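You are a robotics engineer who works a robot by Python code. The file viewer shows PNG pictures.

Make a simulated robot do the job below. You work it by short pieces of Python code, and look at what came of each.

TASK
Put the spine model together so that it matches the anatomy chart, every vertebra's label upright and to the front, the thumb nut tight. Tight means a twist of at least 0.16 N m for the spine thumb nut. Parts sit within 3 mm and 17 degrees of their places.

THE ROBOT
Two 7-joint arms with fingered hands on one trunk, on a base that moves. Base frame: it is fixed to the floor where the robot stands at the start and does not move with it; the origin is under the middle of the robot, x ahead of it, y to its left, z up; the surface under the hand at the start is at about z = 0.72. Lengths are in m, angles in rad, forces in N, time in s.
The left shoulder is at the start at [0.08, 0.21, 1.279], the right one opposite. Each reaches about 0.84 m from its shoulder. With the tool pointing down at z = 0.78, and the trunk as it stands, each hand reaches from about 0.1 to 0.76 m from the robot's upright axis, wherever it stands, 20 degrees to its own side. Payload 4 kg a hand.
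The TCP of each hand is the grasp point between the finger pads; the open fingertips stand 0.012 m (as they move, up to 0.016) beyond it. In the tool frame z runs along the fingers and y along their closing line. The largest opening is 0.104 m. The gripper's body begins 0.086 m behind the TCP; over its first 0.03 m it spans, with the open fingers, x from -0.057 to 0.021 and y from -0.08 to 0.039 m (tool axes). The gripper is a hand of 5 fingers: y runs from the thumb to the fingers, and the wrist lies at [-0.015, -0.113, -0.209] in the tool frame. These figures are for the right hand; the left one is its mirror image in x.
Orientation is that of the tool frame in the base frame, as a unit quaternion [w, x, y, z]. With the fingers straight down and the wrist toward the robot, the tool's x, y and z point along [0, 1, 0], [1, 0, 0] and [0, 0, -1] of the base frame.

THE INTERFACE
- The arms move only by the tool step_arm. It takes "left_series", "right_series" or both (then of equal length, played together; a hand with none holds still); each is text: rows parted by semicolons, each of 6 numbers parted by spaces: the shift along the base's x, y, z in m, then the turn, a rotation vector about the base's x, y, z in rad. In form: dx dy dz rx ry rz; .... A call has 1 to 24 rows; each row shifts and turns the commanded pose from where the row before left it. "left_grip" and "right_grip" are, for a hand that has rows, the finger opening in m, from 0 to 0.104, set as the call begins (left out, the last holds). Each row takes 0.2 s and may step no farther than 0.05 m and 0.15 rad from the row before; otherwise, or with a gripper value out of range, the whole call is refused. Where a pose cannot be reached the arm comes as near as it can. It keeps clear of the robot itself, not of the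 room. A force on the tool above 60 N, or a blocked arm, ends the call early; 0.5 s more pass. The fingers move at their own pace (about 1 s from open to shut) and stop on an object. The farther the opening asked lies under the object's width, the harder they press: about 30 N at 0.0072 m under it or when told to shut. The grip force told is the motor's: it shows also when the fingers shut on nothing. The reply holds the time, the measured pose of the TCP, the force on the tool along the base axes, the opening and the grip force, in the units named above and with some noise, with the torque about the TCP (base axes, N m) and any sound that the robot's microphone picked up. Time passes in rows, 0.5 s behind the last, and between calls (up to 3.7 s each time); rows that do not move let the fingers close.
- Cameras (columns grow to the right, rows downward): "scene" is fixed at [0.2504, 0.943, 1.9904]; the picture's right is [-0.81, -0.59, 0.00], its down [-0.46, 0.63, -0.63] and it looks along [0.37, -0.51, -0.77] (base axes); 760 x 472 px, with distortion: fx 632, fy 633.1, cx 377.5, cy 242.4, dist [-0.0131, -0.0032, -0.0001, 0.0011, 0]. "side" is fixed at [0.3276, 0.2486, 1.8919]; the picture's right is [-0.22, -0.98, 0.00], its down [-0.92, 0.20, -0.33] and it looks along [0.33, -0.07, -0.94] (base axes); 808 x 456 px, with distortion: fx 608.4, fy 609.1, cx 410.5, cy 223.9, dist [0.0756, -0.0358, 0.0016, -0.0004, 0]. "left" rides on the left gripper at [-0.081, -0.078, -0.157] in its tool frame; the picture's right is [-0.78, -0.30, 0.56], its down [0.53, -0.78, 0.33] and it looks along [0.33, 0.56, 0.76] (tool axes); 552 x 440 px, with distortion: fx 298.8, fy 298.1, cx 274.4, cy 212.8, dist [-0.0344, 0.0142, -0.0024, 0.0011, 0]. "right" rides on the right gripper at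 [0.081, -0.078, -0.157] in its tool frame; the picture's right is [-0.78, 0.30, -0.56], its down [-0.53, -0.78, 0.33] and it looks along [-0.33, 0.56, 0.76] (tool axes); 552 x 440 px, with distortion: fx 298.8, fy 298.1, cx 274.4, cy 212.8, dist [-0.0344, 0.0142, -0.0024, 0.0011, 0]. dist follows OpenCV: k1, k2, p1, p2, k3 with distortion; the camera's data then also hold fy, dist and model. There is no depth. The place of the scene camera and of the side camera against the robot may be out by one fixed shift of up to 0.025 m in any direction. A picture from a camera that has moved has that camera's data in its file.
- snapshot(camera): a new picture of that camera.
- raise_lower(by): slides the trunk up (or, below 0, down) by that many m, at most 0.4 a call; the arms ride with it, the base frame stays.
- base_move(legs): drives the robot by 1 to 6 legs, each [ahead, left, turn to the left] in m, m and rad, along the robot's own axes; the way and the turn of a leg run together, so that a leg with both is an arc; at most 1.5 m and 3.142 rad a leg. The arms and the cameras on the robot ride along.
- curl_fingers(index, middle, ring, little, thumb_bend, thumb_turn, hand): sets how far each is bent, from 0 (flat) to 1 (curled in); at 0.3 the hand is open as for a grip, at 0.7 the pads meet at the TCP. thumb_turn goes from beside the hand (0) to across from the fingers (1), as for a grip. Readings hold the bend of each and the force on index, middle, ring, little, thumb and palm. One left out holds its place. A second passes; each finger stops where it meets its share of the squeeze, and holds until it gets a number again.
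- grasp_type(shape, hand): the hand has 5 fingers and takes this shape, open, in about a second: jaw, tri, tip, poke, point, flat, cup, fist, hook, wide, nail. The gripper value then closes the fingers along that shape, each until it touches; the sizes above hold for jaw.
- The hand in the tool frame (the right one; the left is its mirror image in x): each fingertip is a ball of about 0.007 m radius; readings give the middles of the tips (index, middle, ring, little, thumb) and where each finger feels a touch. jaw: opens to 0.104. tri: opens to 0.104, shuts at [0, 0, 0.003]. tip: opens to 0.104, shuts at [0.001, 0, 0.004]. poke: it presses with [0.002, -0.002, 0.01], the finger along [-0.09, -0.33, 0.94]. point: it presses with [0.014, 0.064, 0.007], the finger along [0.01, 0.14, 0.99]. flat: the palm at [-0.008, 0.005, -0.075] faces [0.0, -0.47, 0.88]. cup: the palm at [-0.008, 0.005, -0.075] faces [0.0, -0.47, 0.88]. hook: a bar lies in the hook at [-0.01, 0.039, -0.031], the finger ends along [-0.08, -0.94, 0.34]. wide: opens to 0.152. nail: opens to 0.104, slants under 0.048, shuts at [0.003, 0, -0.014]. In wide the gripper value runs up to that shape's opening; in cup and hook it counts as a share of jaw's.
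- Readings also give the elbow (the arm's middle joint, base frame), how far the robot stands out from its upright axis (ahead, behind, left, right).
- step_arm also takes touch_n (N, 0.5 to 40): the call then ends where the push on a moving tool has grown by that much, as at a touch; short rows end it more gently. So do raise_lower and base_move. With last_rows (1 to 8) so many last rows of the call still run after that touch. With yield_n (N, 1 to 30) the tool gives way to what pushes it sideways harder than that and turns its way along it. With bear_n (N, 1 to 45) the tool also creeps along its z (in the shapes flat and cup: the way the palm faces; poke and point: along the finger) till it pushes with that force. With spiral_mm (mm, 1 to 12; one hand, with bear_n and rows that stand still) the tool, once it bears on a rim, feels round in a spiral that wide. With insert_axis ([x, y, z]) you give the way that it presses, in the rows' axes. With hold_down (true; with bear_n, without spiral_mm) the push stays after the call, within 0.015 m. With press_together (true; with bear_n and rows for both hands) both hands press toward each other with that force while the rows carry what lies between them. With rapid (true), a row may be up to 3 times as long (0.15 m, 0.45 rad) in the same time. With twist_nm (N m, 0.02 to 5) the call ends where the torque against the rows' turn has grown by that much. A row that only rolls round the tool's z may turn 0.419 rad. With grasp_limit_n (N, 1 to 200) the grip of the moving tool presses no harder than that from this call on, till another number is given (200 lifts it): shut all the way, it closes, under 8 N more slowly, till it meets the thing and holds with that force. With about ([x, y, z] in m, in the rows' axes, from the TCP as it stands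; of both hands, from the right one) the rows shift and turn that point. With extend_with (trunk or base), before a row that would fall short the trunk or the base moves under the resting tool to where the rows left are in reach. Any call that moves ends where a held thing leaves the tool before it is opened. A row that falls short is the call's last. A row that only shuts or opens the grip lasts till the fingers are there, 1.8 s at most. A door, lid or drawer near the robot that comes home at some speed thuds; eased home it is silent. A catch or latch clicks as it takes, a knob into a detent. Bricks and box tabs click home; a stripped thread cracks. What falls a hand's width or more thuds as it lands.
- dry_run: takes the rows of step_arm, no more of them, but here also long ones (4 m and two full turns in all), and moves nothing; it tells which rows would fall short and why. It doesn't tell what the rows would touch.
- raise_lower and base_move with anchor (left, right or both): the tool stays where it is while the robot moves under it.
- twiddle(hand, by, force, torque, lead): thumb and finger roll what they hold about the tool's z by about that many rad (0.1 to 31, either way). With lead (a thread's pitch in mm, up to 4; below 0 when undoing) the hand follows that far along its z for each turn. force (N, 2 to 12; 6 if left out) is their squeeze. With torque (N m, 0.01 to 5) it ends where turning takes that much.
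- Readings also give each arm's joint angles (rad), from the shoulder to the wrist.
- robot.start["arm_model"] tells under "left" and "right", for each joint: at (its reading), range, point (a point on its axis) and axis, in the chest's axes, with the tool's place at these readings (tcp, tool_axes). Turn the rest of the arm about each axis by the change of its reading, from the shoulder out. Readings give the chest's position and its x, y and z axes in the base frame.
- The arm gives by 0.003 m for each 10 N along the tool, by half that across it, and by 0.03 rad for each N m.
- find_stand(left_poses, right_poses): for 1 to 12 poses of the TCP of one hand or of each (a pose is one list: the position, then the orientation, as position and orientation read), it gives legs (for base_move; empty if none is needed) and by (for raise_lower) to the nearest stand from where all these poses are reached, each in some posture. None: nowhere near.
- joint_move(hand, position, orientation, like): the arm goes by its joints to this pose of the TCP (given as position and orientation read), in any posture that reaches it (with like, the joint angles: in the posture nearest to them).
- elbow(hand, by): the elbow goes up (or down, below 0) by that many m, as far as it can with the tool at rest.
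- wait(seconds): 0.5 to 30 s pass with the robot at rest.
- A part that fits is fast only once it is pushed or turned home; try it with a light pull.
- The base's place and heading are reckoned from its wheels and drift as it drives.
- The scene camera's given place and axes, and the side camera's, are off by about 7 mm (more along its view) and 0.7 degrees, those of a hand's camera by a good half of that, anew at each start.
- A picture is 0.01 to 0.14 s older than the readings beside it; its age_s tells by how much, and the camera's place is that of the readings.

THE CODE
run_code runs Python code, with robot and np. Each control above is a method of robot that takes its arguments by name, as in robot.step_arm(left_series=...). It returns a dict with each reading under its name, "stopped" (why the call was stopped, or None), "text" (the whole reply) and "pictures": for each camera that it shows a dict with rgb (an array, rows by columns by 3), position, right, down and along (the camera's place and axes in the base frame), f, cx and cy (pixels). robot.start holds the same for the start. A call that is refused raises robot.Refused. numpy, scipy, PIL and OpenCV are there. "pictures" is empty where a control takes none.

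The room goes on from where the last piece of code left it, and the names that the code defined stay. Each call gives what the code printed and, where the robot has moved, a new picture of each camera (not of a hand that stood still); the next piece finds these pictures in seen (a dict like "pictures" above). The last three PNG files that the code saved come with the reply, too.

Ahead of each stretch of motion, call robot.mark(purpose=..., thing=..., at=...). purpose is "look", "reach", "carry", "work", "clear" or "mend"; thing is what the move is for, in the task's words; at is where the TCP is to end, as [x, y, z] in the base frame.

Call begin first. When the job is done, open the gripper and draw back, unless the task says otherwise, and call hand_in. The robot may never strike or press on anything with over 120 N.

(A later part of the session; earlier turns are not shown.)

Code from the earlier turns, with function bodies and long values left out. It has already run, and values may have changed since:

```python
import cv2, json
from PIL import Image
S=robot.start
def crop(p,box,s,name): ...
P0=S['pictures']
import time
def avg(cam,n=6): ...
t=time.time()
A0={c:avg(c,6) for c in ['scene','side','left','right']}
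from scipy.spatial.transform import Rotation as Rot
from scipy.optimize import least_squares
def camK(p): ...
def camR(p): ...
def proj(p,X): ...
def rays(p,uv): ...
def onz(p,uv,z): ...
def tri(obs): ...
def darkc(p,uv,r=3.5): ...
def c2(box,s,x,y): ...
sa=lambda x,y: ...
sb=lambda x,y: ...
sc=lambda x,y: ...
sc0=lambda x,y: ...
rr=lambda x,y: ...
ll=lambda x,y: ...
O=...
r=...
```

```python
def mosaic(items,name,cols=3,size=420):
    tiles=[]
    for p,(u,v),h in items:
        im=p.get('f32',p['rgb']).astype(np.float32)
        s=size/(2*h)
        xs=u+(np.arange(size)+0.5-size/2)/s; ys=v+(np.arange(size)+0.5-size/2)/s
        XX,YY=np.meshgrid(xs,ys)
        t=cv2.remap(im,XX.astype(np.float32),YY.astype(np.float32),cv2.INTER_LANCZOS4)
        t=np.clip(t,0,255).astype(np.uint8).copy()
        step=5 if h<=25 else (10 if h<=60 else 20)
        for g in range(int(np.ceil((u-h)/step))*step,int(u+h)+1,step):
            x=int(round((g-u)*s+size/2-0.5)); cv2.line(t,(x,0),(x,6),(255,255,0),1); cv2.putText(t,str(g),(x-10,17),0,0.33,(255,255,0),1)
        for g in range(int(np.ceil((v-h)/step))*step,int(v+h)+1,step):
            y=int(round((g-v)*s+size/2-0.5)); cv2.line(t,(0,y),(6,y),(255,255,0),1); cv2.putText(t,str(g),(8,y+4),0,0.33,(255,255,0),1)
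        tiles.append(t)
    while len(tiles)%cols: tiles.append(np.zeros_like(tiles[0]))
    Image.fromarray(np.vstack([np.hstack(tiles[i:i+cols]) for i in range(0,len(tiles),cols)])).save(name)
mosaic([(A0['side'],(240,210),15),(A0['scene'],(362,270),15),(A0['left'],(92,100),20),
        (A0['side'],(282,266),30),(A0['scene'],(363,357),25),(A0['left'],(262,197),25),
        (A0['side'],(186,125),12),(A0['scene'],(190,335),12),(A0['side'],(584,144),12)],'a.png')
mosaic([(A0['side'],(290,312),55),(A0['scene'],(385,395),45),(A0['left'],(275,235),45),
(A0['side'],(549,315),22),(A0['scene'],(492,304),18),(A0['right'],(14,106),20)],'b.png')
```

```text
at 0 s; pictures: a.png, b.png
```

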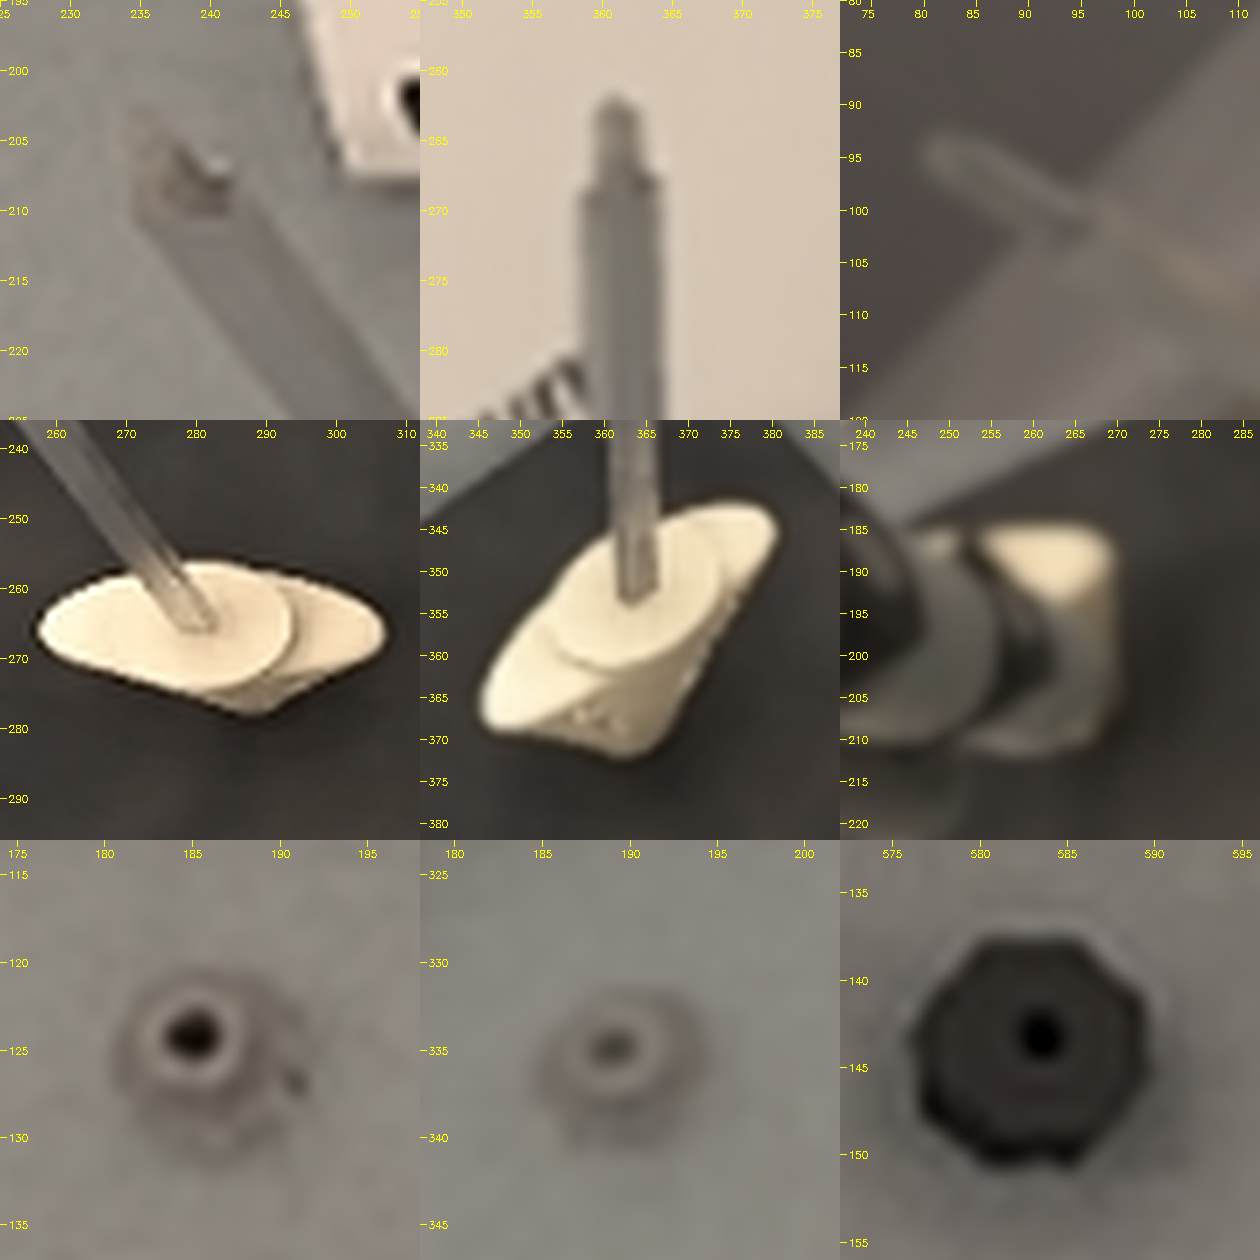

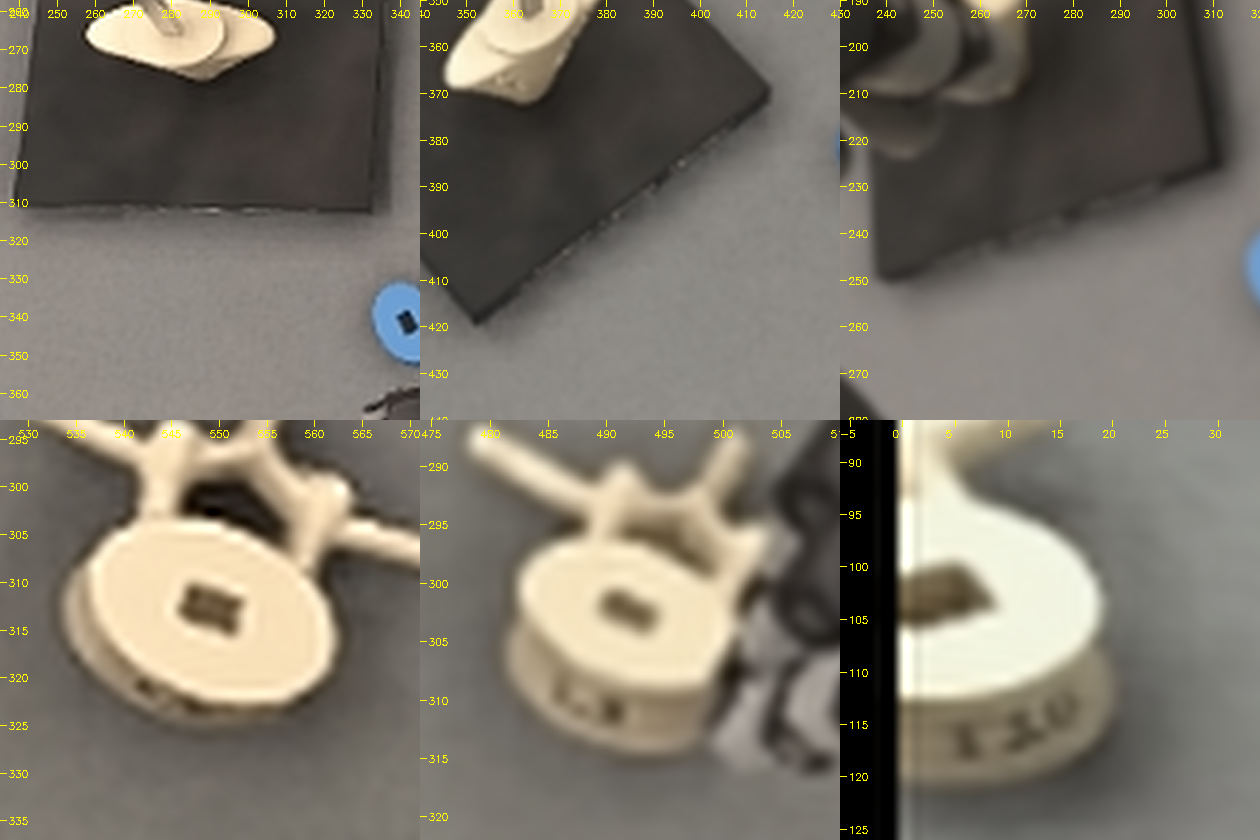

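```python
O['stud']={'scene':np.array([361.0,262.5]),'left':np.array([81.8,94.8])}
O['shoulder']={'scene':np.array([361.3,268.0]),'side':np.array([238.6,208.6])}
O['rodfoot']={'scene':np.array([364.0,351.8]),'side':np.array([280.2,264.8])}
O['collar']={'scene':np.array([189.1,334.9]),'side':np.array([185.1,124.3])}
O['nut']={'side':np.array([583.5,143.2]),'scene':darkc(A0['scene'],sc(492,208),2)}
CAL={c:np.zeros(6) for c in A0}
def corr(p,cam,cal=None):
    d=(CAL if cal is None else cal)[cam]; q=dict(p); R=camR(p)
    q['position']=np.array(p['position'])+(d[:3]@R if cam in('left','right') else d[:3])
    R2=Rot.from_rotvec(d[3:]).as_matrix()@R
    q['right'],q['down'],q['along']=R2; return q
names=list(O); cams=['scene','side','left','right']
X0=np.array([tri([(A0[c],uv) for c,uv in O[k].items()])[0] for k in names])
def unpack(x):
    cal={c:x[6*i:6*i+6].copy() for i,c in enumerate(cams)}; sh=x[24:27]
    for c in('scene','side'): cal[c][:3]+=sh
    return cal,x[27:].reshape(-1,3)
def res(x):
    cal,X=unpack(x); r=[]
    C={c:corr(A0[c],c,cal) for c in cams}
    for i,k in enumerate(names):
        sg=0.2 if k[0] in 'VBP' else 0.6
        for c,uv in O[k].items(): r+=list((proj(C[c],X[i])[0]-uv)/(sg if (k,c)!=('V2','right') else 1))
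    for i,c in enumerate(cams):
        h=0.6 if i>=2 else 1
        r+=list(x[6*i:6*i+3]/(0.005*h))+list(x[6*i+3:6*i+6]/(0.008*h))
    r+=list(x[24:27]/0.012)
    for t in 'BP':
        z=np.array([X[i,2] for i,k in enumerate(names) if k[0]==t]); r+=list((z-z.mean())/0.0005)
    r+=list((X[names.index('stud'),:2]-X[names.index('rodfoot'),:2])/0.001)
    r+=list((X[names.index('stud'),:2]-X[names.index('shoulder'),:2])/0.0005)
    return np.array(r)
sol=least_squares(res,np.r_[np.zeros(27),X0.ravel()])
CAL,X=unpack(sol.x); print('rms',np.sqrt(np.mean(sol.fun**2)))
np.set_printoptions(precision=4,suppress=True,linewidth=160)
for c in cams: print(c,CAL[c])
cov=np.linalg.inv(sol.jac.T@sol.jac); sd=np.sqrt(np.diag(cov))[27:].reshape(-1,3)
W={}
for i,k in enumerate(names): W[k]=X[i]; print(k,X[i],sd[i])
C0={c:corr(A0[c],c) for c in cams}
```

```text
rms 0.43736509827108966
scene [ 0.0012  0.0006  0.0027 -0.0023  0.006   0.0082]
side [0.0013 0.     0.0097 0.0022 0.0036 0.0026]
left [ 0.0037  0.0011  0.0006 -0.0021  0.0046  0.004 ]
right [ 0.0002 -0.0032 -0.0018  0.0084 -0.0039 -0.0053]
V1 [0.8444 0.5997 0.7395] [0.0045 0.0045 0.0045]
V2 [0.6826 0.2246 0.7338] [0.0034 0.0026 0.0044]
V3 [0.6678 0.0749 0.7335] [0.0033 0.0025 0.0043]
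V4 [0.7859 0.0088 0.7317] [0.004  0.0027 0.0044]
V5 [ 0.805  -0.338   0.7347] [0.0045 0.0047 0.0047]
V6 [ 0.7261 -0.1995  0.7375] [0.0038 0.0037 0.0046]
V7 [ 0.495  -0.0556  0.7394] [0.0025 0.0027 0.0044]
V8 [0.5387 0.1023 0.738 ] [0.0027 0.0023 0.0043]
V9 [0.5339 0.2216 0.7377] [0.0027 0.0025 0.0043]
B1 [0.5284 0.3432 0.7226] [0.0027 0.0029 0.0044]
B2 [0.9198 0.0907 0.7224] [0.0049 0.0028 0.0045]
B3 [ 0.8716 -0.1712  0.7226] [0.0047 0.0036 0.0045]
B4 [ 0.6256 -0.07    0.7224] [0.0031 0.0029 0.0044]
B5 [ 0.592  -0.216   0.7226] [0.003  0.0037 0.0045]
P1 [0.9896 0.6069 0.7194] [0.0055 0.0047 0.0045]
P2 [0.9872 0.5359 0.7193] [0.0054 0.0042 0.0045]
P3 [ 0.8477 -0.0156  0.7193] [0.0044 0.0029 0.0045]
P4 [0.7914 0.1077 0.7193] [0.004  0.0026 0.0045]
stud [0.6763 0.4217 1.1182] [0.0033 0.0033 0.0025]
shoulder [0.6764 0.4215 1.1027] [0.0033 0.0033 0.003 ]
rodfoot [0.6762 0.4222 0.8105] [0.0034 0.0034 0.0046]
collar [1.0621 0.5914 0.7189] [0.0064 0.0047 0.0057]
nut [ 0.8319 -0.2348  0.7263] [0.0051 0.0049 0.0068]
at 0 s; pictures: none, as the robot has not moved
```

```python
def ortho(p,c,half=0.055,n=360,z=None,yaw=0):
    # picture up = direction yaw (0: +x), left = yaw+90
    a=(half-(np.arange(n)+0.5)*2*half/n)
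    U,Vv=np.meshgrid(a,a)  # U: left coordinate along columns ; Vv: up coordinate along rows
    cs,sn=np.cos(yaw),np.sin(yaw)
    X=np.stack([c[0]+Vv*cs-U*sn,c[1]+Vv*sn+U*cs,np.full_like(U,c[2] if z is None else z)],-1).reshape(-1,3)
    uv=proj(p,X).reshape(n,n,2).astype(np.float32)
    return np.clip(cv2.remap(p.get('f32',p['rgb']).astype(np.float32),uv[...,0],uv[...,1],cv2.INTER_CUBIC),0,255)
def sheet(tiles,name,cols=3,labels=None):
    tiles=[np.ascontiguousarray(t.astype(np.uint8)) for t in tiles]
    if labels:
        for t,l in zip(tiles,labels): cv2.putText(t,l,(5,18),0,0.6,(255,255,0),2)
    while len(tiles)%cols: tiles.append(np.zeros_like(tiles[0]))
    Image.fromarray(np.vstack([np.hstack(tiles[i:i+cols]) for i in range(0,len(tiles),cols)])).save(name)
Vn=['V%d'%i for i in range(1,10)]
sheet([ortho(C0['side'],W[k],0.06,420) for k in Vn],'a.png',3,Vn)
Dn=['B1','B2','B3','B4','B5','P1','P2','P3','P4']
sheet([ortho(C0['side' if k!='B5' else 'right'],W[k],0.03,300) for k in Dn],'b.png',3,Dn)
```

```text
at 0 s; pictures: a.png, b.png
```

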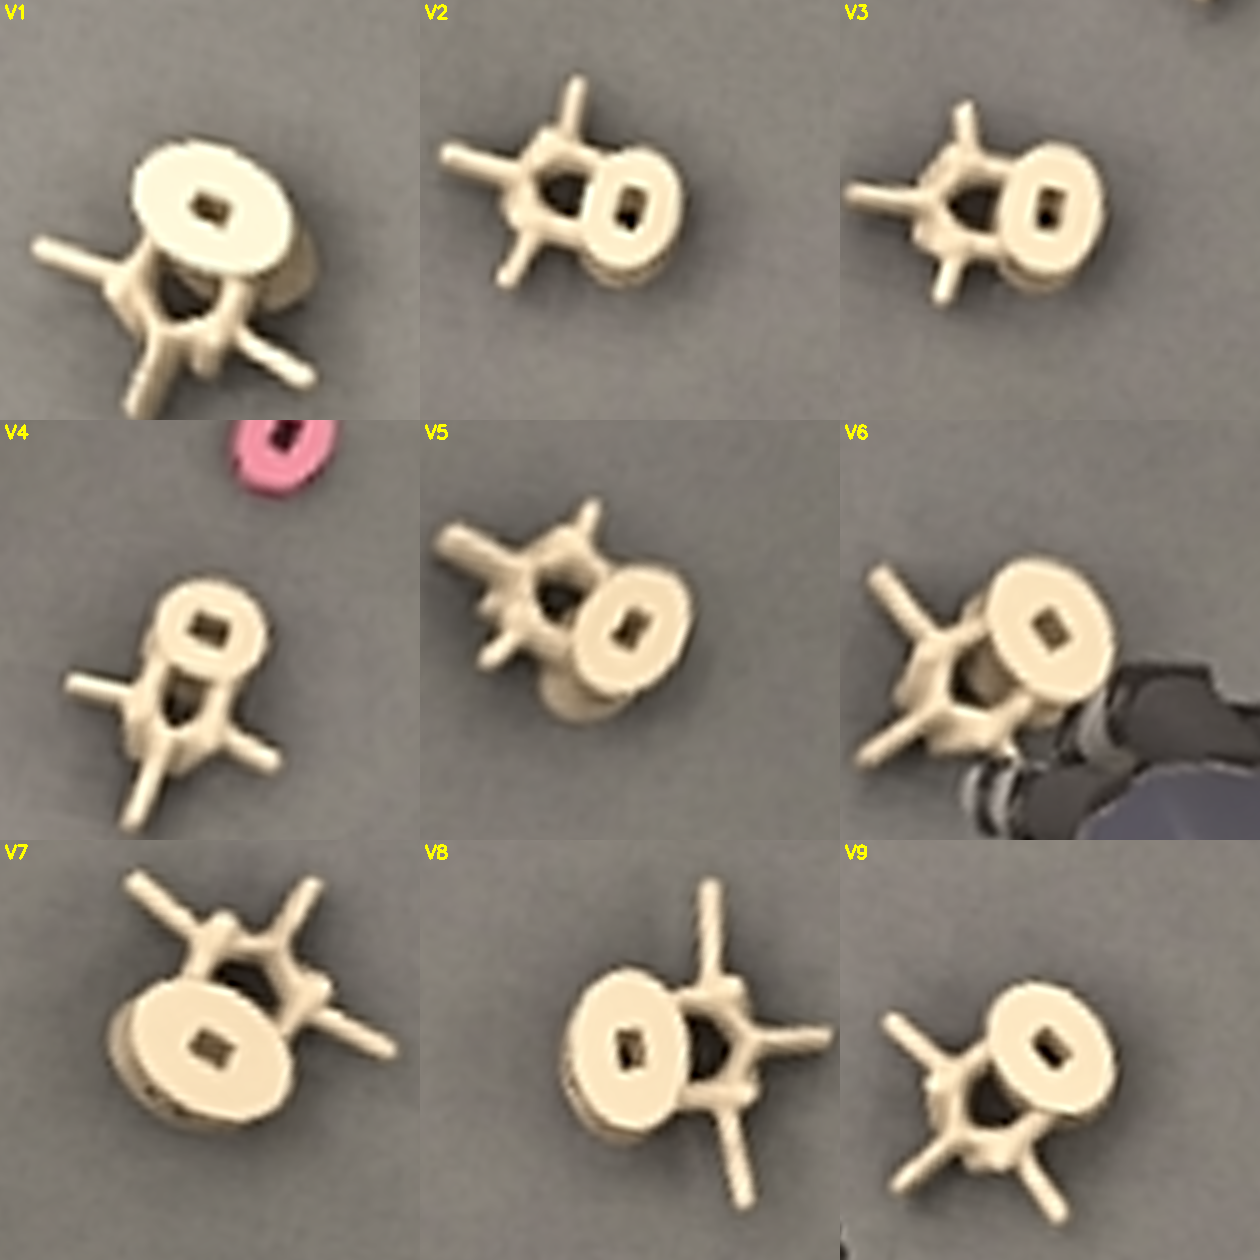

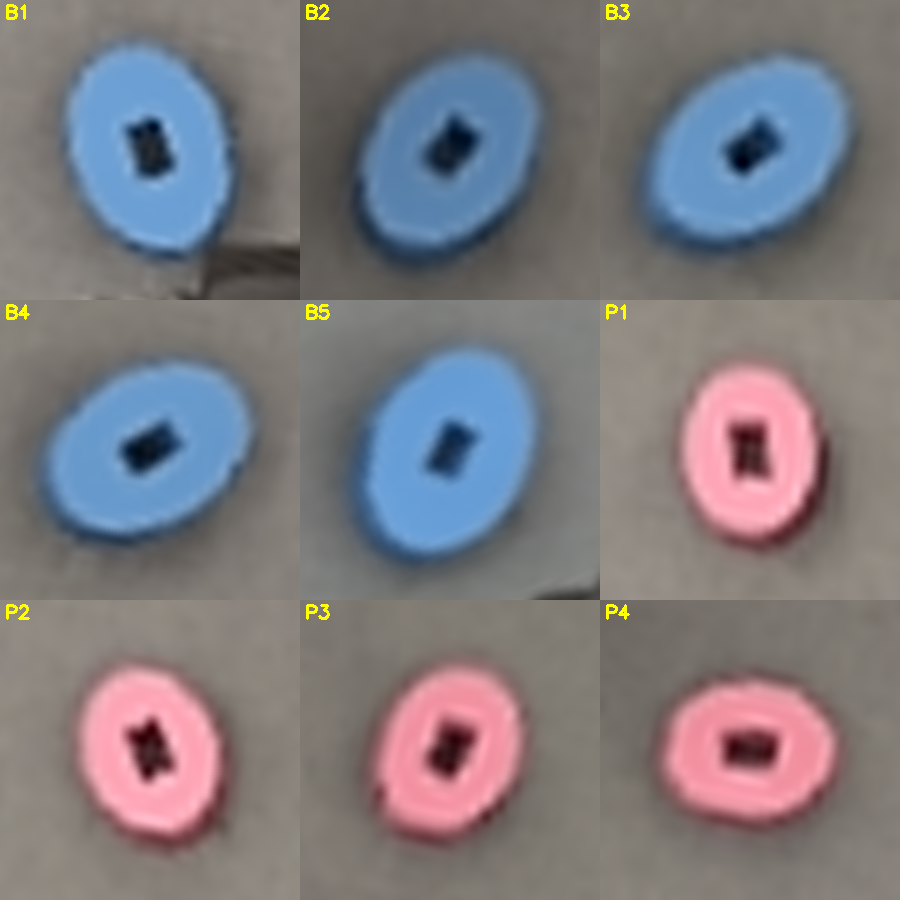

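```python
from scipy.ndimage import map_coordinates, gaussian_filter1d
def feat(p,kind):
    im=p.get('f32',p['rgb']).astype(np.float32)
    return im[...,0]*0.4+im[...,1]*0.6 if kind=='V' else (im[...,2] if kind=='B' else im[...,0])
def fit_ell(p,c,a,b,yaw,kind,rng=0.003,fixab=False,mask=None,it=3):
    F=feat(p,kind); x=np.array([c[0],c[1],a,b,yaw],float); z=c[2]
    th=np.linspace(0,2*np.pi,90,endpoint=False)
    for k in range(it):
        cs,sn=np.cos(x[4]),np.sin(x[4]); Rm=np.array([[cs,-sn],[sn,cs]])
        E=np.stack([x[2]*np.cos(th),x[3]*np.sin(th)],1); N=np.stack([np.cos(th)/x[2],np.sin(th)/x[3]],1); N/=np.linalg.norm(N,axis=1)[:,None]
        E=E@Rm.T+x[:2]; N=N@Rm.T; t=np.linspace(-rng,rng,41)
        Pp=E[:,None]+N[:,None]*t[None,:,None]; uv=proj(p,np.c_[Pp.reshape(-1,2),np.full(Pp.size//2,z)])
        G=map_coordinates(F,[uv[:,1],uv[:,0]],order=3,mode='nearest').reshape(len(th),-1)
        D=-gaussian_filter1d(G,1.5,axis=1,order=1); j=D.argmax(1); w=D.max(1)
        pts=Pp[np.arange(len(th)),j]; ok=(j>0)&(j<40)&(w>0.25*np.percentile(w,75))
        if mask is not None: ok&=mask(pts)
        pts=pts[ok]
        def rs(y):
            if fixab: y=np.array([y[0],y[1],a,b,y[4]])
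            q=(pts-y[:2])@np.array([[np.cos(y[4]),-np.sin(y[4])],[np.sin(y[4]),np.cos(y[4])]])
            f=np.hypot(q[:,0]/y[2],q[:,1]/y[3]); g=np.hypot(q[:,0]/y[2]**2,q[:,1]/y[3]**2)/f
            return (f-1)/g*1000
        s=least_squares(rs,x,loss='cauchy',f_scale=0.25,x_scale=[1e-3]*4+[0.05]); x=s.x; rng=max(rng*0.7,0.0015)
    return x,np.median(np.abs(s.fun)),len(pts)
g={'V1':(24,17,63),'V2':(18,14,-15),'V3':(19,15,-5),'V4':(17,14,70),'V5':(20,15,-32),'V6':(22,16,33),'V7':(25,18,60),'V8':(23,17,5),'V9':(21,16,40),
'B1':(22,16,18),'B2':(22,16,-35),'B3':(22,16,-55),'B4':(22,16,-60),'B5':(22,16,-25),'P1':(17.5,14,5),'P2':(17.5,14,22),'P3':(17.5,14,-22),'P4':(17.5,14,90)}
EL={}
for k,(a,b,y) in g.items():
    out=[]
    for c in O[k]:
        if (k,c)==('V2','right'): continue
        x,e,n=fit_ell(C0[c],W[k],a/1000,b/1000,np.radians(y),k[0]); out.append(x)
        print(k,c,'%.1f x %.1f yaw %.1f'%(x[2]*2000,x[3]*2000,np.degrees(x[4])),((x[:2]-W[k][:2])*1000).round(1),round(e,2),n)
    EL[k]=np.median(out,0)
```

```text
V1 side 48.0 x 34.9 yaw 62.9 [ 0.2 -0.7] 0.15 89
V1 scene 48.0 x 34.7 yaw 63.5 [-0.1 -0.2] 0.17 90
V2 side 34.7 x 28.0 yaw -19.7 [ 0.4 -0.2] 0.09 83
V2 scene 34.6 x 28.7 yaw -17.4 [-0.2  0.4] 0.14 86
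V2 left 35.7 x 29.2 yaw -14.0 [0.2 0. ] 0.09 90
V3 side 36.9 x 29.5 yaw -7.7 [ 0.3 -0.2] 0.15 86
V3 scene 36.7 x 29.6 yaw -9.0 [-0.4 -0.2] 0.15 87
V3 left 38.0 x 30.0 yaw -7.7 [-0.2 -0.2] 0.14 90
V3 right 37.1 x 29.7 yaw -7.4 [0.1 0.1] 0.08 85
V4 side 32.3 x 27.5 yaw 66.8 [-0.1 -0.2] 0.09 84
V4 scene 32.6 x 27.8 yaw 69.1 [-0.4 -0.7] 0.22 86
V4 left 32.8 x 28.9 yaw 65.9 [-0.3 -0.4] 0.08 86
V4 right 32.4 x 27.5 yaw 69.2 [0.  0.1] 0.15 86
V5 side 38.8 x 30.3 yaw -35.8 [ 0.1 -0.4] 0.21 87
V5 scene 39.5 x 30.3 yaw -35.8 [-0.6 -0.3] 0.23 88
V5 right 39.8 x 30.5 yaw -36.4 [-0.3  0.3] 0.16 87
V6 side 43.3 x 32.2 yaw 33.8 [ 0.1 -0.1] 0.15 90
V6 scene 43.2 x 33.7 yaw 32.6 [-0.3  0.1] 0.21 90
V6 right 44.1 x 32.0 yaw 32.8 [-0.1 -0. ] 0.16 90
V7 side 49.9 x 35.2 yaw 55.7 [ 0.2 -0.4] 0.17 87
V7 scene 50.2 x 35.9 yaw 57.4 [-0.4  0.2] 0.16 86
V7 right 50.5 x 35.8 yaw 56.8 [ 0.  -0.5] 0.08 83
V8 side 45.6 x 33.8 yaw 7.3 [-0.  -0.2] 0.15 87
V8 scene 45.1 x 33.6 yaw 8.4 [-0.   0.3] 0.27 85
V8 left 46.5 x 34.4 yaw 7.1 [-0.6 -0.5] 0.09 90
V8 right 45.7 x 33.4 yaw 5.4 [-0.3  0. ] 0.09 77
V9 side 41.3 x 31.1 yaw 42.2 [ 0.4 -0.2] 0.1 88
V9 scene 41.4 x 31.7 yaw 41.2 [-0.2  0.2] 0.15 89
V9 left 42.2 x 32.2 yaw 40.8 [-0.2 -0.3] 0.11 90
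B1 side 41.4 x 30.5 yaw 20.0 [0.4 0. ] 0.15 90
B1 scene 41.2 x 31.4 yaw 18.9 [-0.2  0.5] 0.15 90
B1 left 42.7 x 31.1 yaw 20.2 [-0.1  0.2] 0.14 90
B2 side 41.5 x 30.6 yaw -38.9 [-0.2 -0. ] 0.15 90
B2 left 43.7 x 31.1 yaw -30.8 [-1.3  0.3] 0.15 90
B2 right 41.8 x 30.8 yaw -39.6 [-0.3  0.3] 0.13 90
B3 side 42.5 x 30.7 yaw -53.0 [ 0.3 -0.1] 0.17 90
B3 scene 42.2 x 30.1 yaw -53.8 [ 0.3 -0.4] 0.15 90
B3 right 43.4 x 30.1 yaw -55.4 [-0.3  0.5] 0.23 90
B4 side 42.0 x 30.2 yaw -59.9 [0.4 0.1] 0.08 90
B4 scene 43.4 x 30.4 yaw -59.9 [-0.3  0.7] 0.21 90
B4 left 42.9 x 31.2 yaw -58.0 [-0.4  0.2] 0.11 90
B4 right 42.0 x 30.8 yaw -59.9 [0.3 0.1] 0.13 90
B5 scene 42.0 x 31.1 yaw -25.4 [-0.9  0.4] 0.21 90
B5 right 42.0 x 30.8 yaw -24.9 [-0.2 -0.2] 0.08 90
P1 side 33.3 x 26.5 yaw 3.7 [-0.1 -0. ] 0.14 90
P1 scene 33.5 x 26.3 yaw 1.2 [-0.2 -0.2] 0.16 90
P2 side 33.0 x 26.3 yaw 20.7 [-0.2  0. ] 0.13 90
P2 scene 33.2 x 26.4 yaw 16.5 [-0.3  0.3] 0.14 90
P3 side 33.4 x 26.4 yaw -25.9 [0.  0.1] 0.15 90
P3 scene 34.0 x 26.4 yaw -28.0 [-0.7  0.1] 0.21 90
P3 left 35.8 x 26.5 yaw -24.7 [-1.2  0.5] 0.09 90
P3 right 33.8 x 26.3 yaw -27.9 [-0.4  0.4] 0.13 90
P4 side 33.2 x 26.8 yaw 89.7 [0.1 0.1] 0.15 90
P4 scene 33.9 x 26.1 yaw 94.4 [-0.3 -0.2] 0.21 90
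P4 left 33.8 x 28.2 yaw 92.7 [-0.6  0.4] 0.11 90
P4 right 33.1 x 26.6 yaw 85.4 [0.  0.1] 0.14 90
at 0 s; pictures: none, as the robot has not moved
```

```python
ID={'L5':'V7','L4':'V1','L3':'V8','L2':'V6','L1':'V9','T12':'V5','T11':'V3','T10':'V2','T9':'V4'}
FR={'V1':-26.8,'V2':-108.5,'V3':-97.8,'V4':-22,'V5':-126,'V6':-57,'V7':146.6,'V8':97,'V9':-48.5}
# tips: spinous, transverse a, transverse b
T={'V1':[{'side':sa(122,930),'scene':sc0(329,980)},{'side':sa(58,858),'scene':sc0(247,967)},{'side':sa(217,895),'scene':sc0(375,911)}],
'V2':[{'side':sb(81,560),'scene':sc(85,1087),'left':ll(156,762)},{'side':sb(144,510),'scene':sc(101,996),'left':ll(209,675)},{'side':sb(126,619),'scene':sc(187,1104),'left':ll(222,796)}],
'V3':[{'side':sb(375,549),'scene':sc(345,881),'right':rr(275,371)},{'side':sb(424,494),'scene':sc(342,793),'right':rr(398,376)},{'side':sb(437,594),'scene':sc(441,867),'right':rr(289,464)}],
'V4':[{'side':sb(538,403),'scene':sc(359,656),'right':rr(609,422)},{'side':sb(490,342),'scene':sc(263,637),'right':rr(620,331)},{'side':sb(604,358),'scene':sc(380,577),'right':rr(712,442)}],
'V5':[{'side':sb(1076,109),'scene':sc(548,139)},{'side':sb(1144,82),'scene':sc(580,88)},{'side':sb(1117,163),'scene':sc(622,158)}],
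'V6':[{'side':sb(900,404),'scene':sc(654,448),'right':rr(929,716)},{'side':sb(878,311),'scene':sc(563,386),'right':rr(977,626)},{'scene':sc(743,390),'right':rr(1007,793)}],
'V7':[{'side':sb(867,709),'scene':sc(887,685),'right':rr(642,967)},{'side':sb(767,726),'scene':sc(828,758),'right':rr(508,900)},{'side':sb(940,792),'scene':sc(1012,703),'right':rr(631,1121)}],
'V8':[{'side':sb(602,764),'scene':sc(730,891),'right':rr(276,792)},{'side':sb(517,695),'scene':sc(598,889),'right':rr(259,631)},{'side':sb(583,866),'left':ll(1013,811),'right':rr(89,887)}],
'V9':[{'side':sb(184,957),'scene':sc(545,1344),'left':ll(417,1153)},{'side':sb(159,861),'scene':sc(440,1276),'left':ll(343,1047)},{'side':sb(280,954),'scene':sc(633,1263),'left':ll(550,1103)}]}
for nm,k in ID.items():
    f=np.radians(FR[k]); Rm=np.array([[np.cos(f),np.sin(f),0],[-np.sin(f),np.cos(f),0],[0,0,1]])
    print(nm,k,'top %.4f'%W[k][2],[(Rm@(tri([(C0[c],np.array(uv)) for c,uv in t.items()])[0]-W[k])*1000).round(1) for t in T[k]])
# stand plate corners
cs={'fl':{'side':(239.3,310.8),'scene':(352.2,417.5)},'fr':{'side':(332.5,312.5),'scene':(414.3,368.5)},'bl':{'side':sa(395,888),'scene':sc0(487,824)},'br':{'side':sa(748,897),'scene':sc0(701,674)}}
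Q={k:tri([(C0[c],np.array(uv)) for c,uv in v.items()])[0] for k,v in cs.items()}; print(Q)
for a,b in[('fl','fr'),('bl','br'),('bl','fl'),('br','fr')]:
    d=Q[a]-Q[b]; print(a,b,np.linalg.norm(d),np.degrees(np.arctan2(d[1],d[0])))
ch={'tl':{'side':sa(207,66),'scene':sc0(184,253)},'tr':{'side':sa(964,68),'scene':sc0(598,20)},'bl':{'side':sa(400,792),'scene':sc0(427,778)},'br':{'side':sa(986,792),'scene':sc0(771,530)}}
CH={k:tri([(C0[c],np.array(uv)) for c,uv in v.items()])[0] for k,v in ch.items()}; print(CH)
print('table',onz(C0['side'],[(112,413),(160,104),(800,100),(800,416)],0.715))
print(onz(C0['side'],[(150,86),(800,86)],0.75))
```

```text
L5 V7 top 0.7394 [array([-58.6,   0.8, -11.9]), array([-30.7, -42.9,  -8.6]), array([-30.6,  44.6,  -9.4])]
L4 V1 top 0.7395 [array([-56.9,  -1.1, -14.2]), array([-30.2,  40.9,  -7.7]), array([-29. , -42.2,  -9. ])]
L3 V8 top 0.7380 [array([-58. ,   1.7, -11.8]), array([-29.9, -44.4,  -8.1]), array([-29. ,  46.1,  -7.8])]
L2 V6 top 0.7375 [array([-56.2,  -0.9, -16.8]), array([-28.2,  39.9,  -9. ]), array([-29.7, -40.9,  -4.6])]
L1 V9 top 0.7377 [array([-55.8,   0.7, -15. ]), array([-27.8,  36.7,  -8.6]), array([-28.8, -36.6,  -7.3])]
T12 V5 top 0.7347 [array([-55.5,  -3. ,  -9. ]), array([-27.3,  25.5,  -8.2]), array([-25.7, -24.1, -10.7])]
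T11 V3 top 0.7335 [array([-55.8,  -0.2, -11.5]), array([-27.4,  26.1,  -5.5]), array([-26.8, -27.2,  -5.6])]
T10 V2 top 0.7338 [array([-54.8,   1.3, -10.3]), array([-26.1,  30.1,  -6.5]), array([-27.7, -28.2,  -7.3])]
T9 V4 top 0.7317 [array([-55.2,  -0.7,  -9.7]), array([-26.8,  29.7,  -6.1]), array([-26.9, -30.7,  -3.6])]
{'fl': array([0.6292, 0.5256, 0.7276]), 'fr': array([0.5888, 0.3511, 0.725 ]), 'bl': array([0.7833, 0.4878, 0.7313]), 'br': array([0.7423, 0.3153, 0.7281])}
fl fr 0.17916099491929527 76.96889217697476
bl br 0.17731204906085338 76.63263562051249
bl fl 0.158736715364072 -13.769684420783218
br fr 0.15766810734455858 -13.09721083088848
{'tl': array([1.0068, 0.4438, 1.0809]), 'tr': array([0.9444, 0.1497, 1.08  ]), 'bl': array([0.8408, 0.4814, 0.7188]), 'br': array([0.7775, 0.1852, 0.7179])}
table [[ 0.4951  0.7745  0.715 ]
 [ 1.1253  0.6405  0.715 ]
 [ 0.8351 -0.721   0.715 ]
 [ 0.2267 -0.4485  0.715 ]]
[[ 1.1501  0.6456  0.75  ]
 [ 0.8516 -0.7061  0.75  ]]
at 0 s; pictures: none, as the robot has not moved
```

```python
AM=S['arm_model']
def rv(a,t):
    t=np.asarray(t,float); return Rot.from_rotvec(t[...,None]*a).as_matrix()
class Arm:
    def __init__(s,h):
        m=AM[h]; s.h=h; at=np.array(m['at']); s.rng=np.array(m['range'])
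        pt=np.array(m['point']); ax=np.array(m['axis']); ax/=np.linalg.norm(ax,axis=1)[:,None]
        tcp=np.array(m['tcp']); Rt=np.array(m['tool_axes']).T; u,_,vt=np.linalg.svd(Rt); Rt=u@vt
        for i in range(6,-1,-1):  # go to zero pose
            Rm=rv(ax[i],-at[i])
            for j in range(i+1,7): pt[j]=pt[i]+Rm@(pt[j]-pt[i]); ax[j]=Rm@ax[j]
            tcp=pt[i]+Rm@(tcp-pt[i]); Rt=Rm@Rt
        s.pt,s.ax,s.tcp,s.Rt=pt,ax,tcp,Rt
        s.sh,s.el,s.wr=pt[1],pt[3],pt[5]; s.wt=Rt.T@(s.wr-tcp)
        s.q4=np.linspace(s.rng[3,0],s.rng[3,1],400); s.w4=s.el+rv(ax[3],s.q4)@(s.wr-s.el); s.d4=np.linalg.norm(s.w4-s.sh,axis=1)
        s.i0=s.d4.argmax()
    def fk(s,q):
        Rm=np.eye(3); t=np.zeros(3); P=[]
        for i in range(7):
            P.append(Rm@s.pt[i]+t); Ri=rv(s.ax[i],q[i]); t=t+Rm@(s.pt[i]-Ri@s.pt[i]); Rm=Rm@Ri
        return Rm@s.tcp+t,Rm@s.Rt,P
ARM={h:Arm(h) for h in('left','right')}
for h,a in ARM.items(): print(h); print(a.pt); print(a.ax); print(a.tcp,a.wt); print(a.Rt); print(a.d4.max(),a.d4[-1],a.q4[a.i0])
crop(A0['scene'],(520,230,760,472),4,'a.png'); crop(A0['side'],(400,380,700,456),4,'b.png')
```

```text
left
[[ 0.077   0.2092  0.0704]
 [ 0.0772  0.2093  0.0004]
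 [ 0.0774  0.2093 -0.0896]
 [ 0.0579  0.2094 -0.2996]
 [ 0.078   0.2095 -0.3957]
 [ 0.0785  0.2096 -0.5996]
 [ 0.0787  0.2097 -0.6695]]
[[-0.0022 -0.0006  1.    ]
 [ 0.0001 -1.     -0.0006]
 [-0.0023 -0.0005  1.    ]
 [-0.     -1.     -0.0006]
 [-0.0023 -0.0006  1.    ]
 [-0.0001 -1.     -0.0006]
 [-0.0024 -0.0007  1.    ]]
[ 0.0438  0.1947 -0.835 ] [ 0.015  -0.1135 -0.2092]
[[-0.      0.8    -0.6   ]
 [ 1.      0.0004  0.0005]
 [ 0.0006 -0.6    -0.8   ]]
0.5991994709623679 0.13201751642859616 0.03491
right
[[ 0.077  -0.2108  0.0701]
 [ 0.0772 -0.2107  0.0001]
 [ 0.0774 -0.2107 -0.0899]
 [ 0.0579 -0.2106 -0.2999]
 [ 0.0782 -0.2106 -0.3958]
 [ 0.0786 -0.2104 -0.5999]
 [ 0.0788 -0.2104 -0.6698]]
[[ 0.0022  0.0006 -1.    ]
 [-0.     -1.     -0.0006]
 [ 0.0023  0.0006 -1.    ]
 [-0.0001 -1.     -0.0006]
 [ 0.0023  0.0005 -1.    ]
 [-0.0001 -1.     -0.0006]
 [ 0.0023  0.0006 -1.    ]]
[ 0.0438 -0.1952 -0.8353] [-0.0151 -0.1135 -0.2092]
[[ 0.0002  0.8    -0.6   ]
 [ 1.      0.0002  0.0006]
 [ 0.0006 -0.6    -0.8   ]]
0.5991629218380397 0.13203972133027148 0.03491
at 0 s; pictures: a.png, b.png
```

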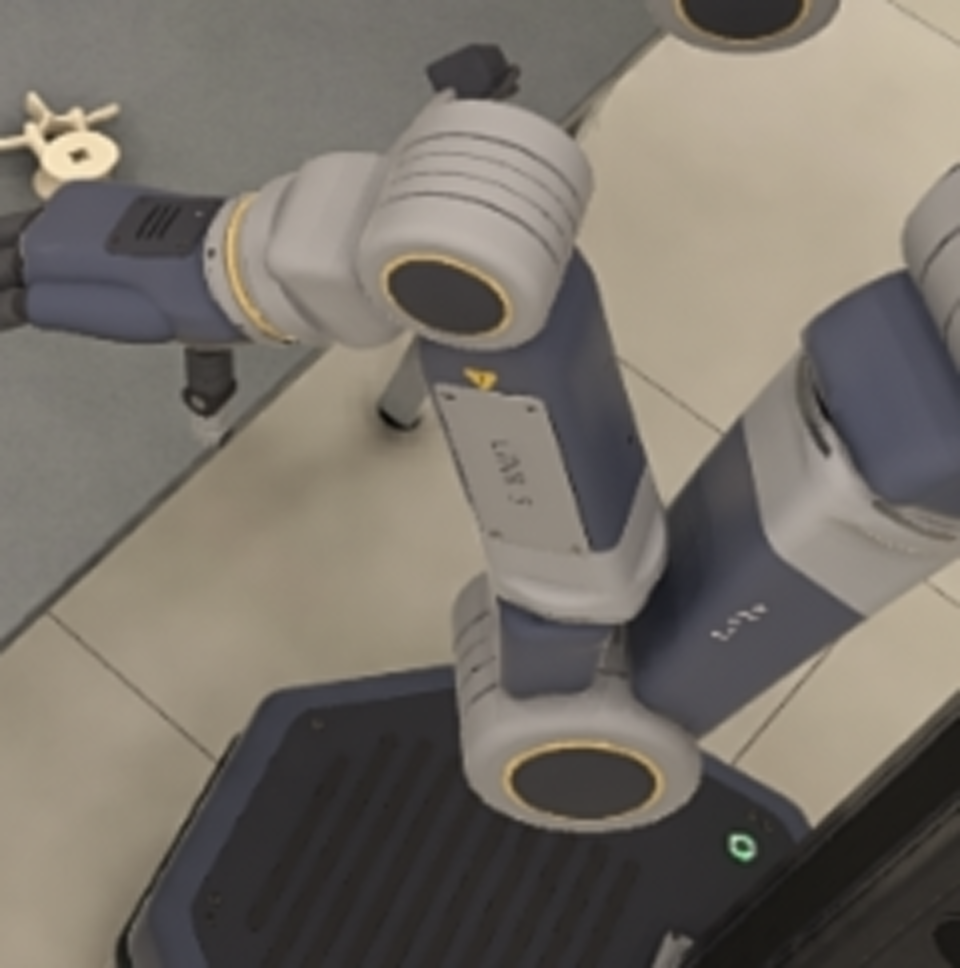

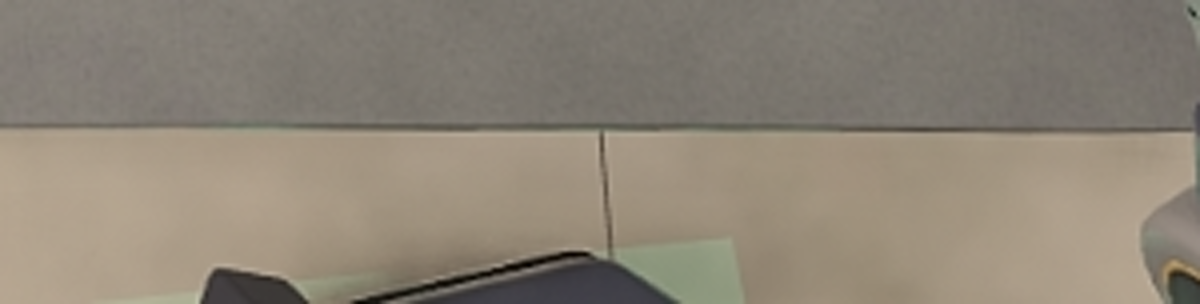

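```python
def Rz(t): return rv(np.array([0,0,1.]),t)
def Ry(t): return rv(np.array([0,1.,0]),t)
SG={'left':1,'right':-1}
RT0=np.array([[0,0.8,-0.6],[1,0,0],[0,-0.6,-0.8]])
EL0=np.array([-0.02,0,-0.3]); FA0=np.array([0.02,0,-0.3])
def wt(h): return np.array([0.015*SG[h],-0.1135,-0.2092])
_q4=np.linspace(0.0349,2.5656,300); _w4=EL0+Ry(-_q4)@FA0; _d4=np.linalg.norm(_w4,axis=1)
RNG=np.array(AM['left']['range'])
def zyz(Rm,sgn):
    b=np.arccos(np.clip(Rm[...,2,2],-1,1))*sgn
    a=np.arctan2(sgn*Rm[...,1,2],sgn*Rm[...,0,2]); c=np.arctan2(sgn*Rm[...,2,1],-sgn*Rm[...,2,0]); return a,b,c
PHI=np.radians(np.arange(-180,180,6.)); 
def ik(h,pos,Rm,st):
    """st=(x,y,heading,chest z). returns q (n,7), elbow, wrist (world) for all postures in range"""
    s=SG[h]; Rb=Rz(st[2]); sh=np.array([st[0],st[1],st[3]])+Rb@np.array([0.079,0.21*s,0])
    ww=np.array(pos)+Rm@wt(h); w=Rb.T@(ww-sh); d=np.linalg.norm(w)
    if d>_d4[0] or d<_d4[-1]: return np.zeros((0,7)),np.zeros((0,3)),ww,sh
    q4=np.interp(-d,-_d4,_q4); w4=EL0+Ry(-q4)@FA0; n=w/d; m=w4/np.linalg.norm(w4)
    e2=np.cross(n,[0,0,-1.]); e2/=np.linalg.norm(e2)+1e-12; A=np.c_[n,e2,np.cross(n,e2)]; yv=np.array([0,1.,0]); B=np.c_[m,yv,np.cross(m,yv)]
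    Rs=rv(n,PHI)@(A@B.T); Rw=np.swapaxes(Rs@Ry(-q4),1,2)@(Rb.T@Rm@RT0.T)
    out=[];els=[]
    for s1 in(1,-1):
        a,b,c=zyz(Rs,s1)
        for s2 in(1,-1):
            a2,b2,c2_=zyz(Rw,s2)
            q=np.c_[s*a,-b,s*c,np.full(len(a),q4),s*a2,-b2,s*c2_]
            ok=((q>=RNG[:,0])&(q<=RNG[:,1])).all(1); out.append(q[ok]); els.append(((Rs@EL0)@Rb.T+sh)[ok])
    return np.vstack(out),np.vstack(els),ww,sh
def q2R(q): return Rot.from_quat([q[1],q[2],q[3],q[0]]).as_matrix()
def R2q(Rm): x=Rot.from_matrix(Rm).as_quat(); return [float(x[3]),float(x[0]),float(x[1]),float(x[2])]
RD=np.array([[0,1,0],[1,0,0],[0,0,-1.]])
def handR(h,psi,a):
    "psi: heading of tool y (deg); a: tilt (deg), index side up"
    return Rz(np.radians(psi))@RD@Ry(np.radians(a)*(-SG[h])*-1*-1) if False else Rz(np.radians(psi))@RD@Ry(np.radians(a)*(-SG[h]))
for h in('left','right'):
    Rm=handR(h,0,30); print(h,'up in tool',Rm.T@[0,0,1],'wrist',Rm@wt(h))
    q,e,w,sh=ik(h,S[h+'_position'],q2R(S[h+'_orientation']),(0.001,0.001,0.001,1.2786)); j=np.abs(q-S[h+'_joint angles']).max(1).argmin(); print(q[j],S[h+'_joint angles'],e[j],S[h+'_elbow'])
```

```text
left up in tool [-0.5    0.    -0.866] wrist [-0.1135  0.1176  0.1737]
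[ 0.6993  0.3648 -0.2966  2.3002  0.3684 -2.0064 -0.1224] [0.672, 0.358, -0.255, 2.306, 0.365, -2.011, -0.14] [0.1442 0.273  0.9915] [0.1454, 0.2693, 0.9905]
right up in tool [ 0.5    0.    -0.866] wrist [-0.1135 -0.1176  0.1737]
[-0.3074  0.6034  0.      1.7293 -0.1866 -1.7117  0.2237] [-0.257, 0.599, -0.066, 1.74, -0.157, -1.717, 0.251] [ 0.2267 -0.1622  1.0202] [0.2275, -0.1727, 1.0177]
at 0 s; pictures: none, as the robot has not moved
```

```python
TY=np.radians(-13.3); Uv=np.array([np.cos(TY),np.sin(TY)]); Vv_=np.array([-np.sin(TY),np.cos(TY)])
def uv2xy(u,v): return u*Uv+v*Vv_
def xy2uv(p): return np.array([p[0]*Uv[0]+p[1]*Uv[1],p[0]*Vv_[0]+p[1]*Vv_[1]])
print(onz(C0['scene'],[(690,468),(552,468),(587,403),(632,396),(720,432)],0.27))
ROD=W['stud'][:2].copy(); ZT=0.715
def segdist(p0,p1,q0,q1,n=8):
    t=np.linspace(0,1,n); Pp=p0[...,None,:]+(p1-p0)[...,None,:]*t[:,None]
    d=q1-q0; s=np.clip(((Pp-q0)@d)/(d@d),0,1); return np.linalg.norm(Pp-(q0+s[...,None]*d),axis=-1).min(-1)
def chartdist(Pp):
    o=CH['br']; a=CH['bl']-o; b=CH['tr']-o
    s=np.clip(((Pp-o)@a)/(a@a),0,1); t=np.clip(((Pp-o)@b)/(b@b),0,1); return np.linalg.norm(Pp-(o+s[...,None]*a+t[...,None]*b),axis=-1)
def margin(h,pos,Rm,st,full=False):
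    q,e,w,sh=ik(h,pos,Rm,st)
    if len(q)==0: return -1
    m=np.minimum(q-RNG[:,0],RNG[:,1]-q); m[:,3]=np.minimum(q[:,3]-0.25,RNG[3,1]-q[:,3]); mm=m.min(1)
    loc=(e-sh)@Rz(st[2]); s=SG[h]
    ok=(e[:,2]>ZT+0.1)&((loc[:,1]*s>-0.05)|(loc[:,0]>0.15))&(e[:,2]<sh[2]+0.05)&(q[:,5]<0.3)&(np.abs(q[:,2])<1.9)
    dr=segdist(e,np.broadcast_to(w,e.shape),np.r_[ROD,0.72],np.r_[ROD,1.12]); ok&=dr>0.08
    t=np.linspace(0,1,5)[:,None]; ok&=chartdist(e[:,None]+(w-e)[:,None]*t).min(1)>0.08
    if not ok.any(): return -1
    j=np.where(ok,mm,-1).argmax()
    return (mm[j],q[j],e[j]) if full else mm[j]
def best(h,pos,Rm,xyh,zs=(1.1,1.18,1.26,1.34,1.44)): return max((margin(h,pos,Rm,(*xyh,z)),z) for z in zs)
def psiV(h,fr,opt): # heading of tool y for a vertebra whose front is fr; A: hand leans to the front
    return fr-90*SG[h] if opt=='A' else fr+90*SG[h]
FRT=166.7
t=time.time()
for h,opt in[('left','A'),('left','B'),('right','A'),('right','B')]:
    Rm=handR(h,psiV(h,FRT,opt),30); print(h,opt,'wrist',Rm@wt(h))
    for hd in(-13.3,15,40):
      for u in(0.05,0.17):
        row=[]
        for v in np.arange(0.1,0.91,0.1):
            st=(*uv2xy(u,v),np.radians(hd)); row.append(min(best(h,[*ROD,z],Rm,st)[0] for z in(1.14,0.83)))
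        print('  hd',hd,'u',u,np.round(row,2))
print(time.time()-t)
```

```text
[[-0.0655 -0.063   0.27  ]
 [ 0.2386  0.1624  0.27  ]
 [ 0.2437 -0.0711  0.27  ]
 [ 0.1466 -0.1708  0.27  ]
 [-0.0986 -0.2151  0.27  ]]
left A wrist [-0.1405 -0.0834  0.1737]
  hd -13.3 u 0.05 [ 0.87  0.77  0.64  0.3   0.03 -1.    0.12 -1.   -1.  ]
  hd -13.3 u 0.17 [ 0.51  0.43  0.37  0.1  -1.   -1.    0.04 -1.   -1.  ]
  hd 15 u 0.05 [ 1.01  0.6   0.38  0.27  0.22  0.24 -1.   -1.   -1.  ]
  hd 15 u 0.17 [ 0.74  0.53  0.31  0.   -1.   -1.   -1.   -1.   -1.  ]
  hd 40 u 0.05 [ 0.46  0.62  0.59  0.49 -1.   -1.   -1.   -1.   -1.  ]
  hd 40 u 0.17 [ 0.76  0.55  0.37  0.24  0.15 -1.   -1.   -1.   -1.  ]
left B wrist [0.1405 0.0834 0.1737]
  hd -13.3 u 0.05 [-1.   -1.    0.06  0.28  0.36  0.23 -1.   -1.   -1.  ]
  hd -13.3 u 0.17 [-1.    0.21  0.43  0.57  0.66  0.73  0.77  0.44 -1.  ]
  hd 15 u 0.05 [-1 -1 -1 -1 -1 -1 -1 -1 -1]
  hd 15 u 0.17 [-1.   -1.    0.18  0.36  0.41  0.31 -0.2  -1.   -1.  ]
  hd 40 u 0.05 [-1 -1 -1 -1 -1 -1 -1 -1 -1]
  hd 40 u 0.17 [-1 -1 -1 -1 -1 -1 -1 -1 -1]
right A wrist [-0.0883  0.1375  0.1737]
  hd -13.3 u 0.05 [-1.   -1.   -1.    0.01  0.   -1.    0.21  0.5   0.75]
  hd -13.3 u 0.17 [-1.   -1.   -1.    0.02 -1.   -1.    0.02  0.31  0.43]
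  hd 15 u 0.05 [-1.   -1.    0.14  0.06  0.14  0.35  0.57  0.46  0.49]
  hd 15 u 0.17 [-1.   -1.   -1.   -1.   -1.   -1.    0.33  0.38  0.19]
  hd 40 u 0.05 [-1.    0.17  0.51  0.65  0.62  0.47  0.47  0.4   0.5 ]
  hd 40 u 0.17 [-1.    0.16 -1.   -1.    0.1   0.28  0.33  0.09  0.24]
right B wrist [ 0.0883 -0.1375  0.1737]
  hd -13.3 u 0.05 [-1.   -1.   -1.   -1.    0.13  0.35  0.31  0.14 -1.  ]
  hd -13.3 u 0.17 [-1.   -1.    0.26  0.72  0.77  0.7   0.59  0.49  0.28]
  hd 15 u 0.05 [-1.   -1.    0.39  0.69  0.69  0.6   0.47  0.31  0.06]
  hd 15 u 0.17 [-1.    0.58  0.93  0.93  0.78  0.48  0.25  0.09  0.06]
  hd 40 u 0.05 [-0.05  0.61  0.81  0.54  0.29  0.16  0.05 -1.   -1.  ]
  hd 40 u 0.17 [0.69 0.99 0.74 0.5  0.35 0.22 0.11 0.03 0.04]
1.718998908996582
at 0 s; pictures: none, as the robot has not moved
```

```python
LAST=dict(S)
def show(r,h=None):
    global LAST
    LAST={**LAST,**{k:v for k,v in r.items() if k!='pictures'}}
    print('t',r.get('time_s'),'stopped:',r.get('stopped'),'| base',r.get('robot x, y, heading'),'chest z',r.get('chest position',[0,0,0])[2])
    for hh in ([h] if h else ['left','right']):
        if hh+'_position' in r: print(' ',hh,r[hh+'_position'],r[hh+'_orientation'],'F',r[hh+'_ft_force'],'T',r[hh+'_wrist_torque'],'w',r[hh+'_width'],'g',r[hh+'_grip_force'],'ff',r[hh+'_finger forces'],'q',r[hh+'_joint angles'])
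    for k in r:
        if 'sound' in k or 'touch' in k: print('  ',k,r[k])
robot.mark(purpose='reach',thing='thick blue disc',at=[0.528,0.343,0.725])
r=robot.grasp_type(shape='tip',hand='left'); print(r['text']); show(r,'left')
```

```text
time_s: 0.9
left_position: [0.3823, 0.283, 1.055]
left_orientation: [-0.001, 0.707, 0.707, 0.0]
left_ft_force: [0.6, 0.3, 0.7]
left_wrist_torque: [-0.01, 0.0, 0.0]
left_width: 0.1033
left_grip_force: 0.1
left_shape: tip
left_bend: [0.31, 0.9, 0.92, 0.92, 0.3, 0.97]
left_finger forces: [0.1, 0.0, 0.0, 0.0, 0.1, 0.1]
left_fingertips: [[0.0003, 0.0579, 0.0031], [0.0087, -0.0035, -0.0427], [0.0249, -0.0084, -0.051], [0.0357, -0.0101, -0.0565], [0.0003, -0.0588, 0.0018]]
left_joint angles: [0.672, 0.361, -0.255, 2.304, 0.367, -2.012, -0.138]
left_elbow: [0.1472, 0.2693, 0.9923]
right_position: [0.5339, -0.086, 1.0329]
right_orientation: [0.0, 0.708, 0.707, -0.001]
right_ft_force: [-0.1, -0.2, -1.0]
right_wrist_torque: [-0.03, 0.0, 0.0]
right_width: 0.1036
right_grip_force: 0.0
right_shape: jaw
right_bend: [0.3, 0.3, 0.3, 0.3, 0.3, 0.97]
right_finger forces: [0.0, 0.1, 0.0, 0.0, 0.0, 0.1]
right_fingertips: [[0.0063, 0.0579, 0.0035], [-0.0107, 0.0595, 0.0039], [-0.0279, 0.0592, 0.0002], [-0.0439, 0.0572, -0.0193], [0.0, -0.0591, 0.0027]]
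right_joint angles: [-0.257, 0.602, -0.066, 1.738, -0.157, -1.719, 0.251]
right_elbow: [0.2295, -0.1727, 1.0204]
trunk travel left (down, up): [-0.654, 0.186]
robot x, y, heading: [0.0009, 0.0014, 0.001]
stands out: [0.61, 0.27, 0.346, 0.288]
chest position: [0.0028, 0.0005, 1.2786]
chest axes: [[1.0, 0.0, -0.0021], [0.0, 1.0, -0.0006], [0.0021, 0.0006, 1.0]]
t 0.9 stopped: None | base [0.0009, 0.0014, 0.001] chest z 1.2786
  left [0.3823, 0.283, 1.055] [-0.001, 0.707, 0.707, 0.0] F [0.6, 0.3, 0.7] T [-0.01, 0.0, 0.0] w 0.1033 g 0.1 ff [0.1, 0.0, 0.0, 0.0, 0.1, 0.1] q [0.672, 0.361, -0.255, 2.304, 0.367, -2.012, -0.138]
at 1 s; pictures: scene, side
```

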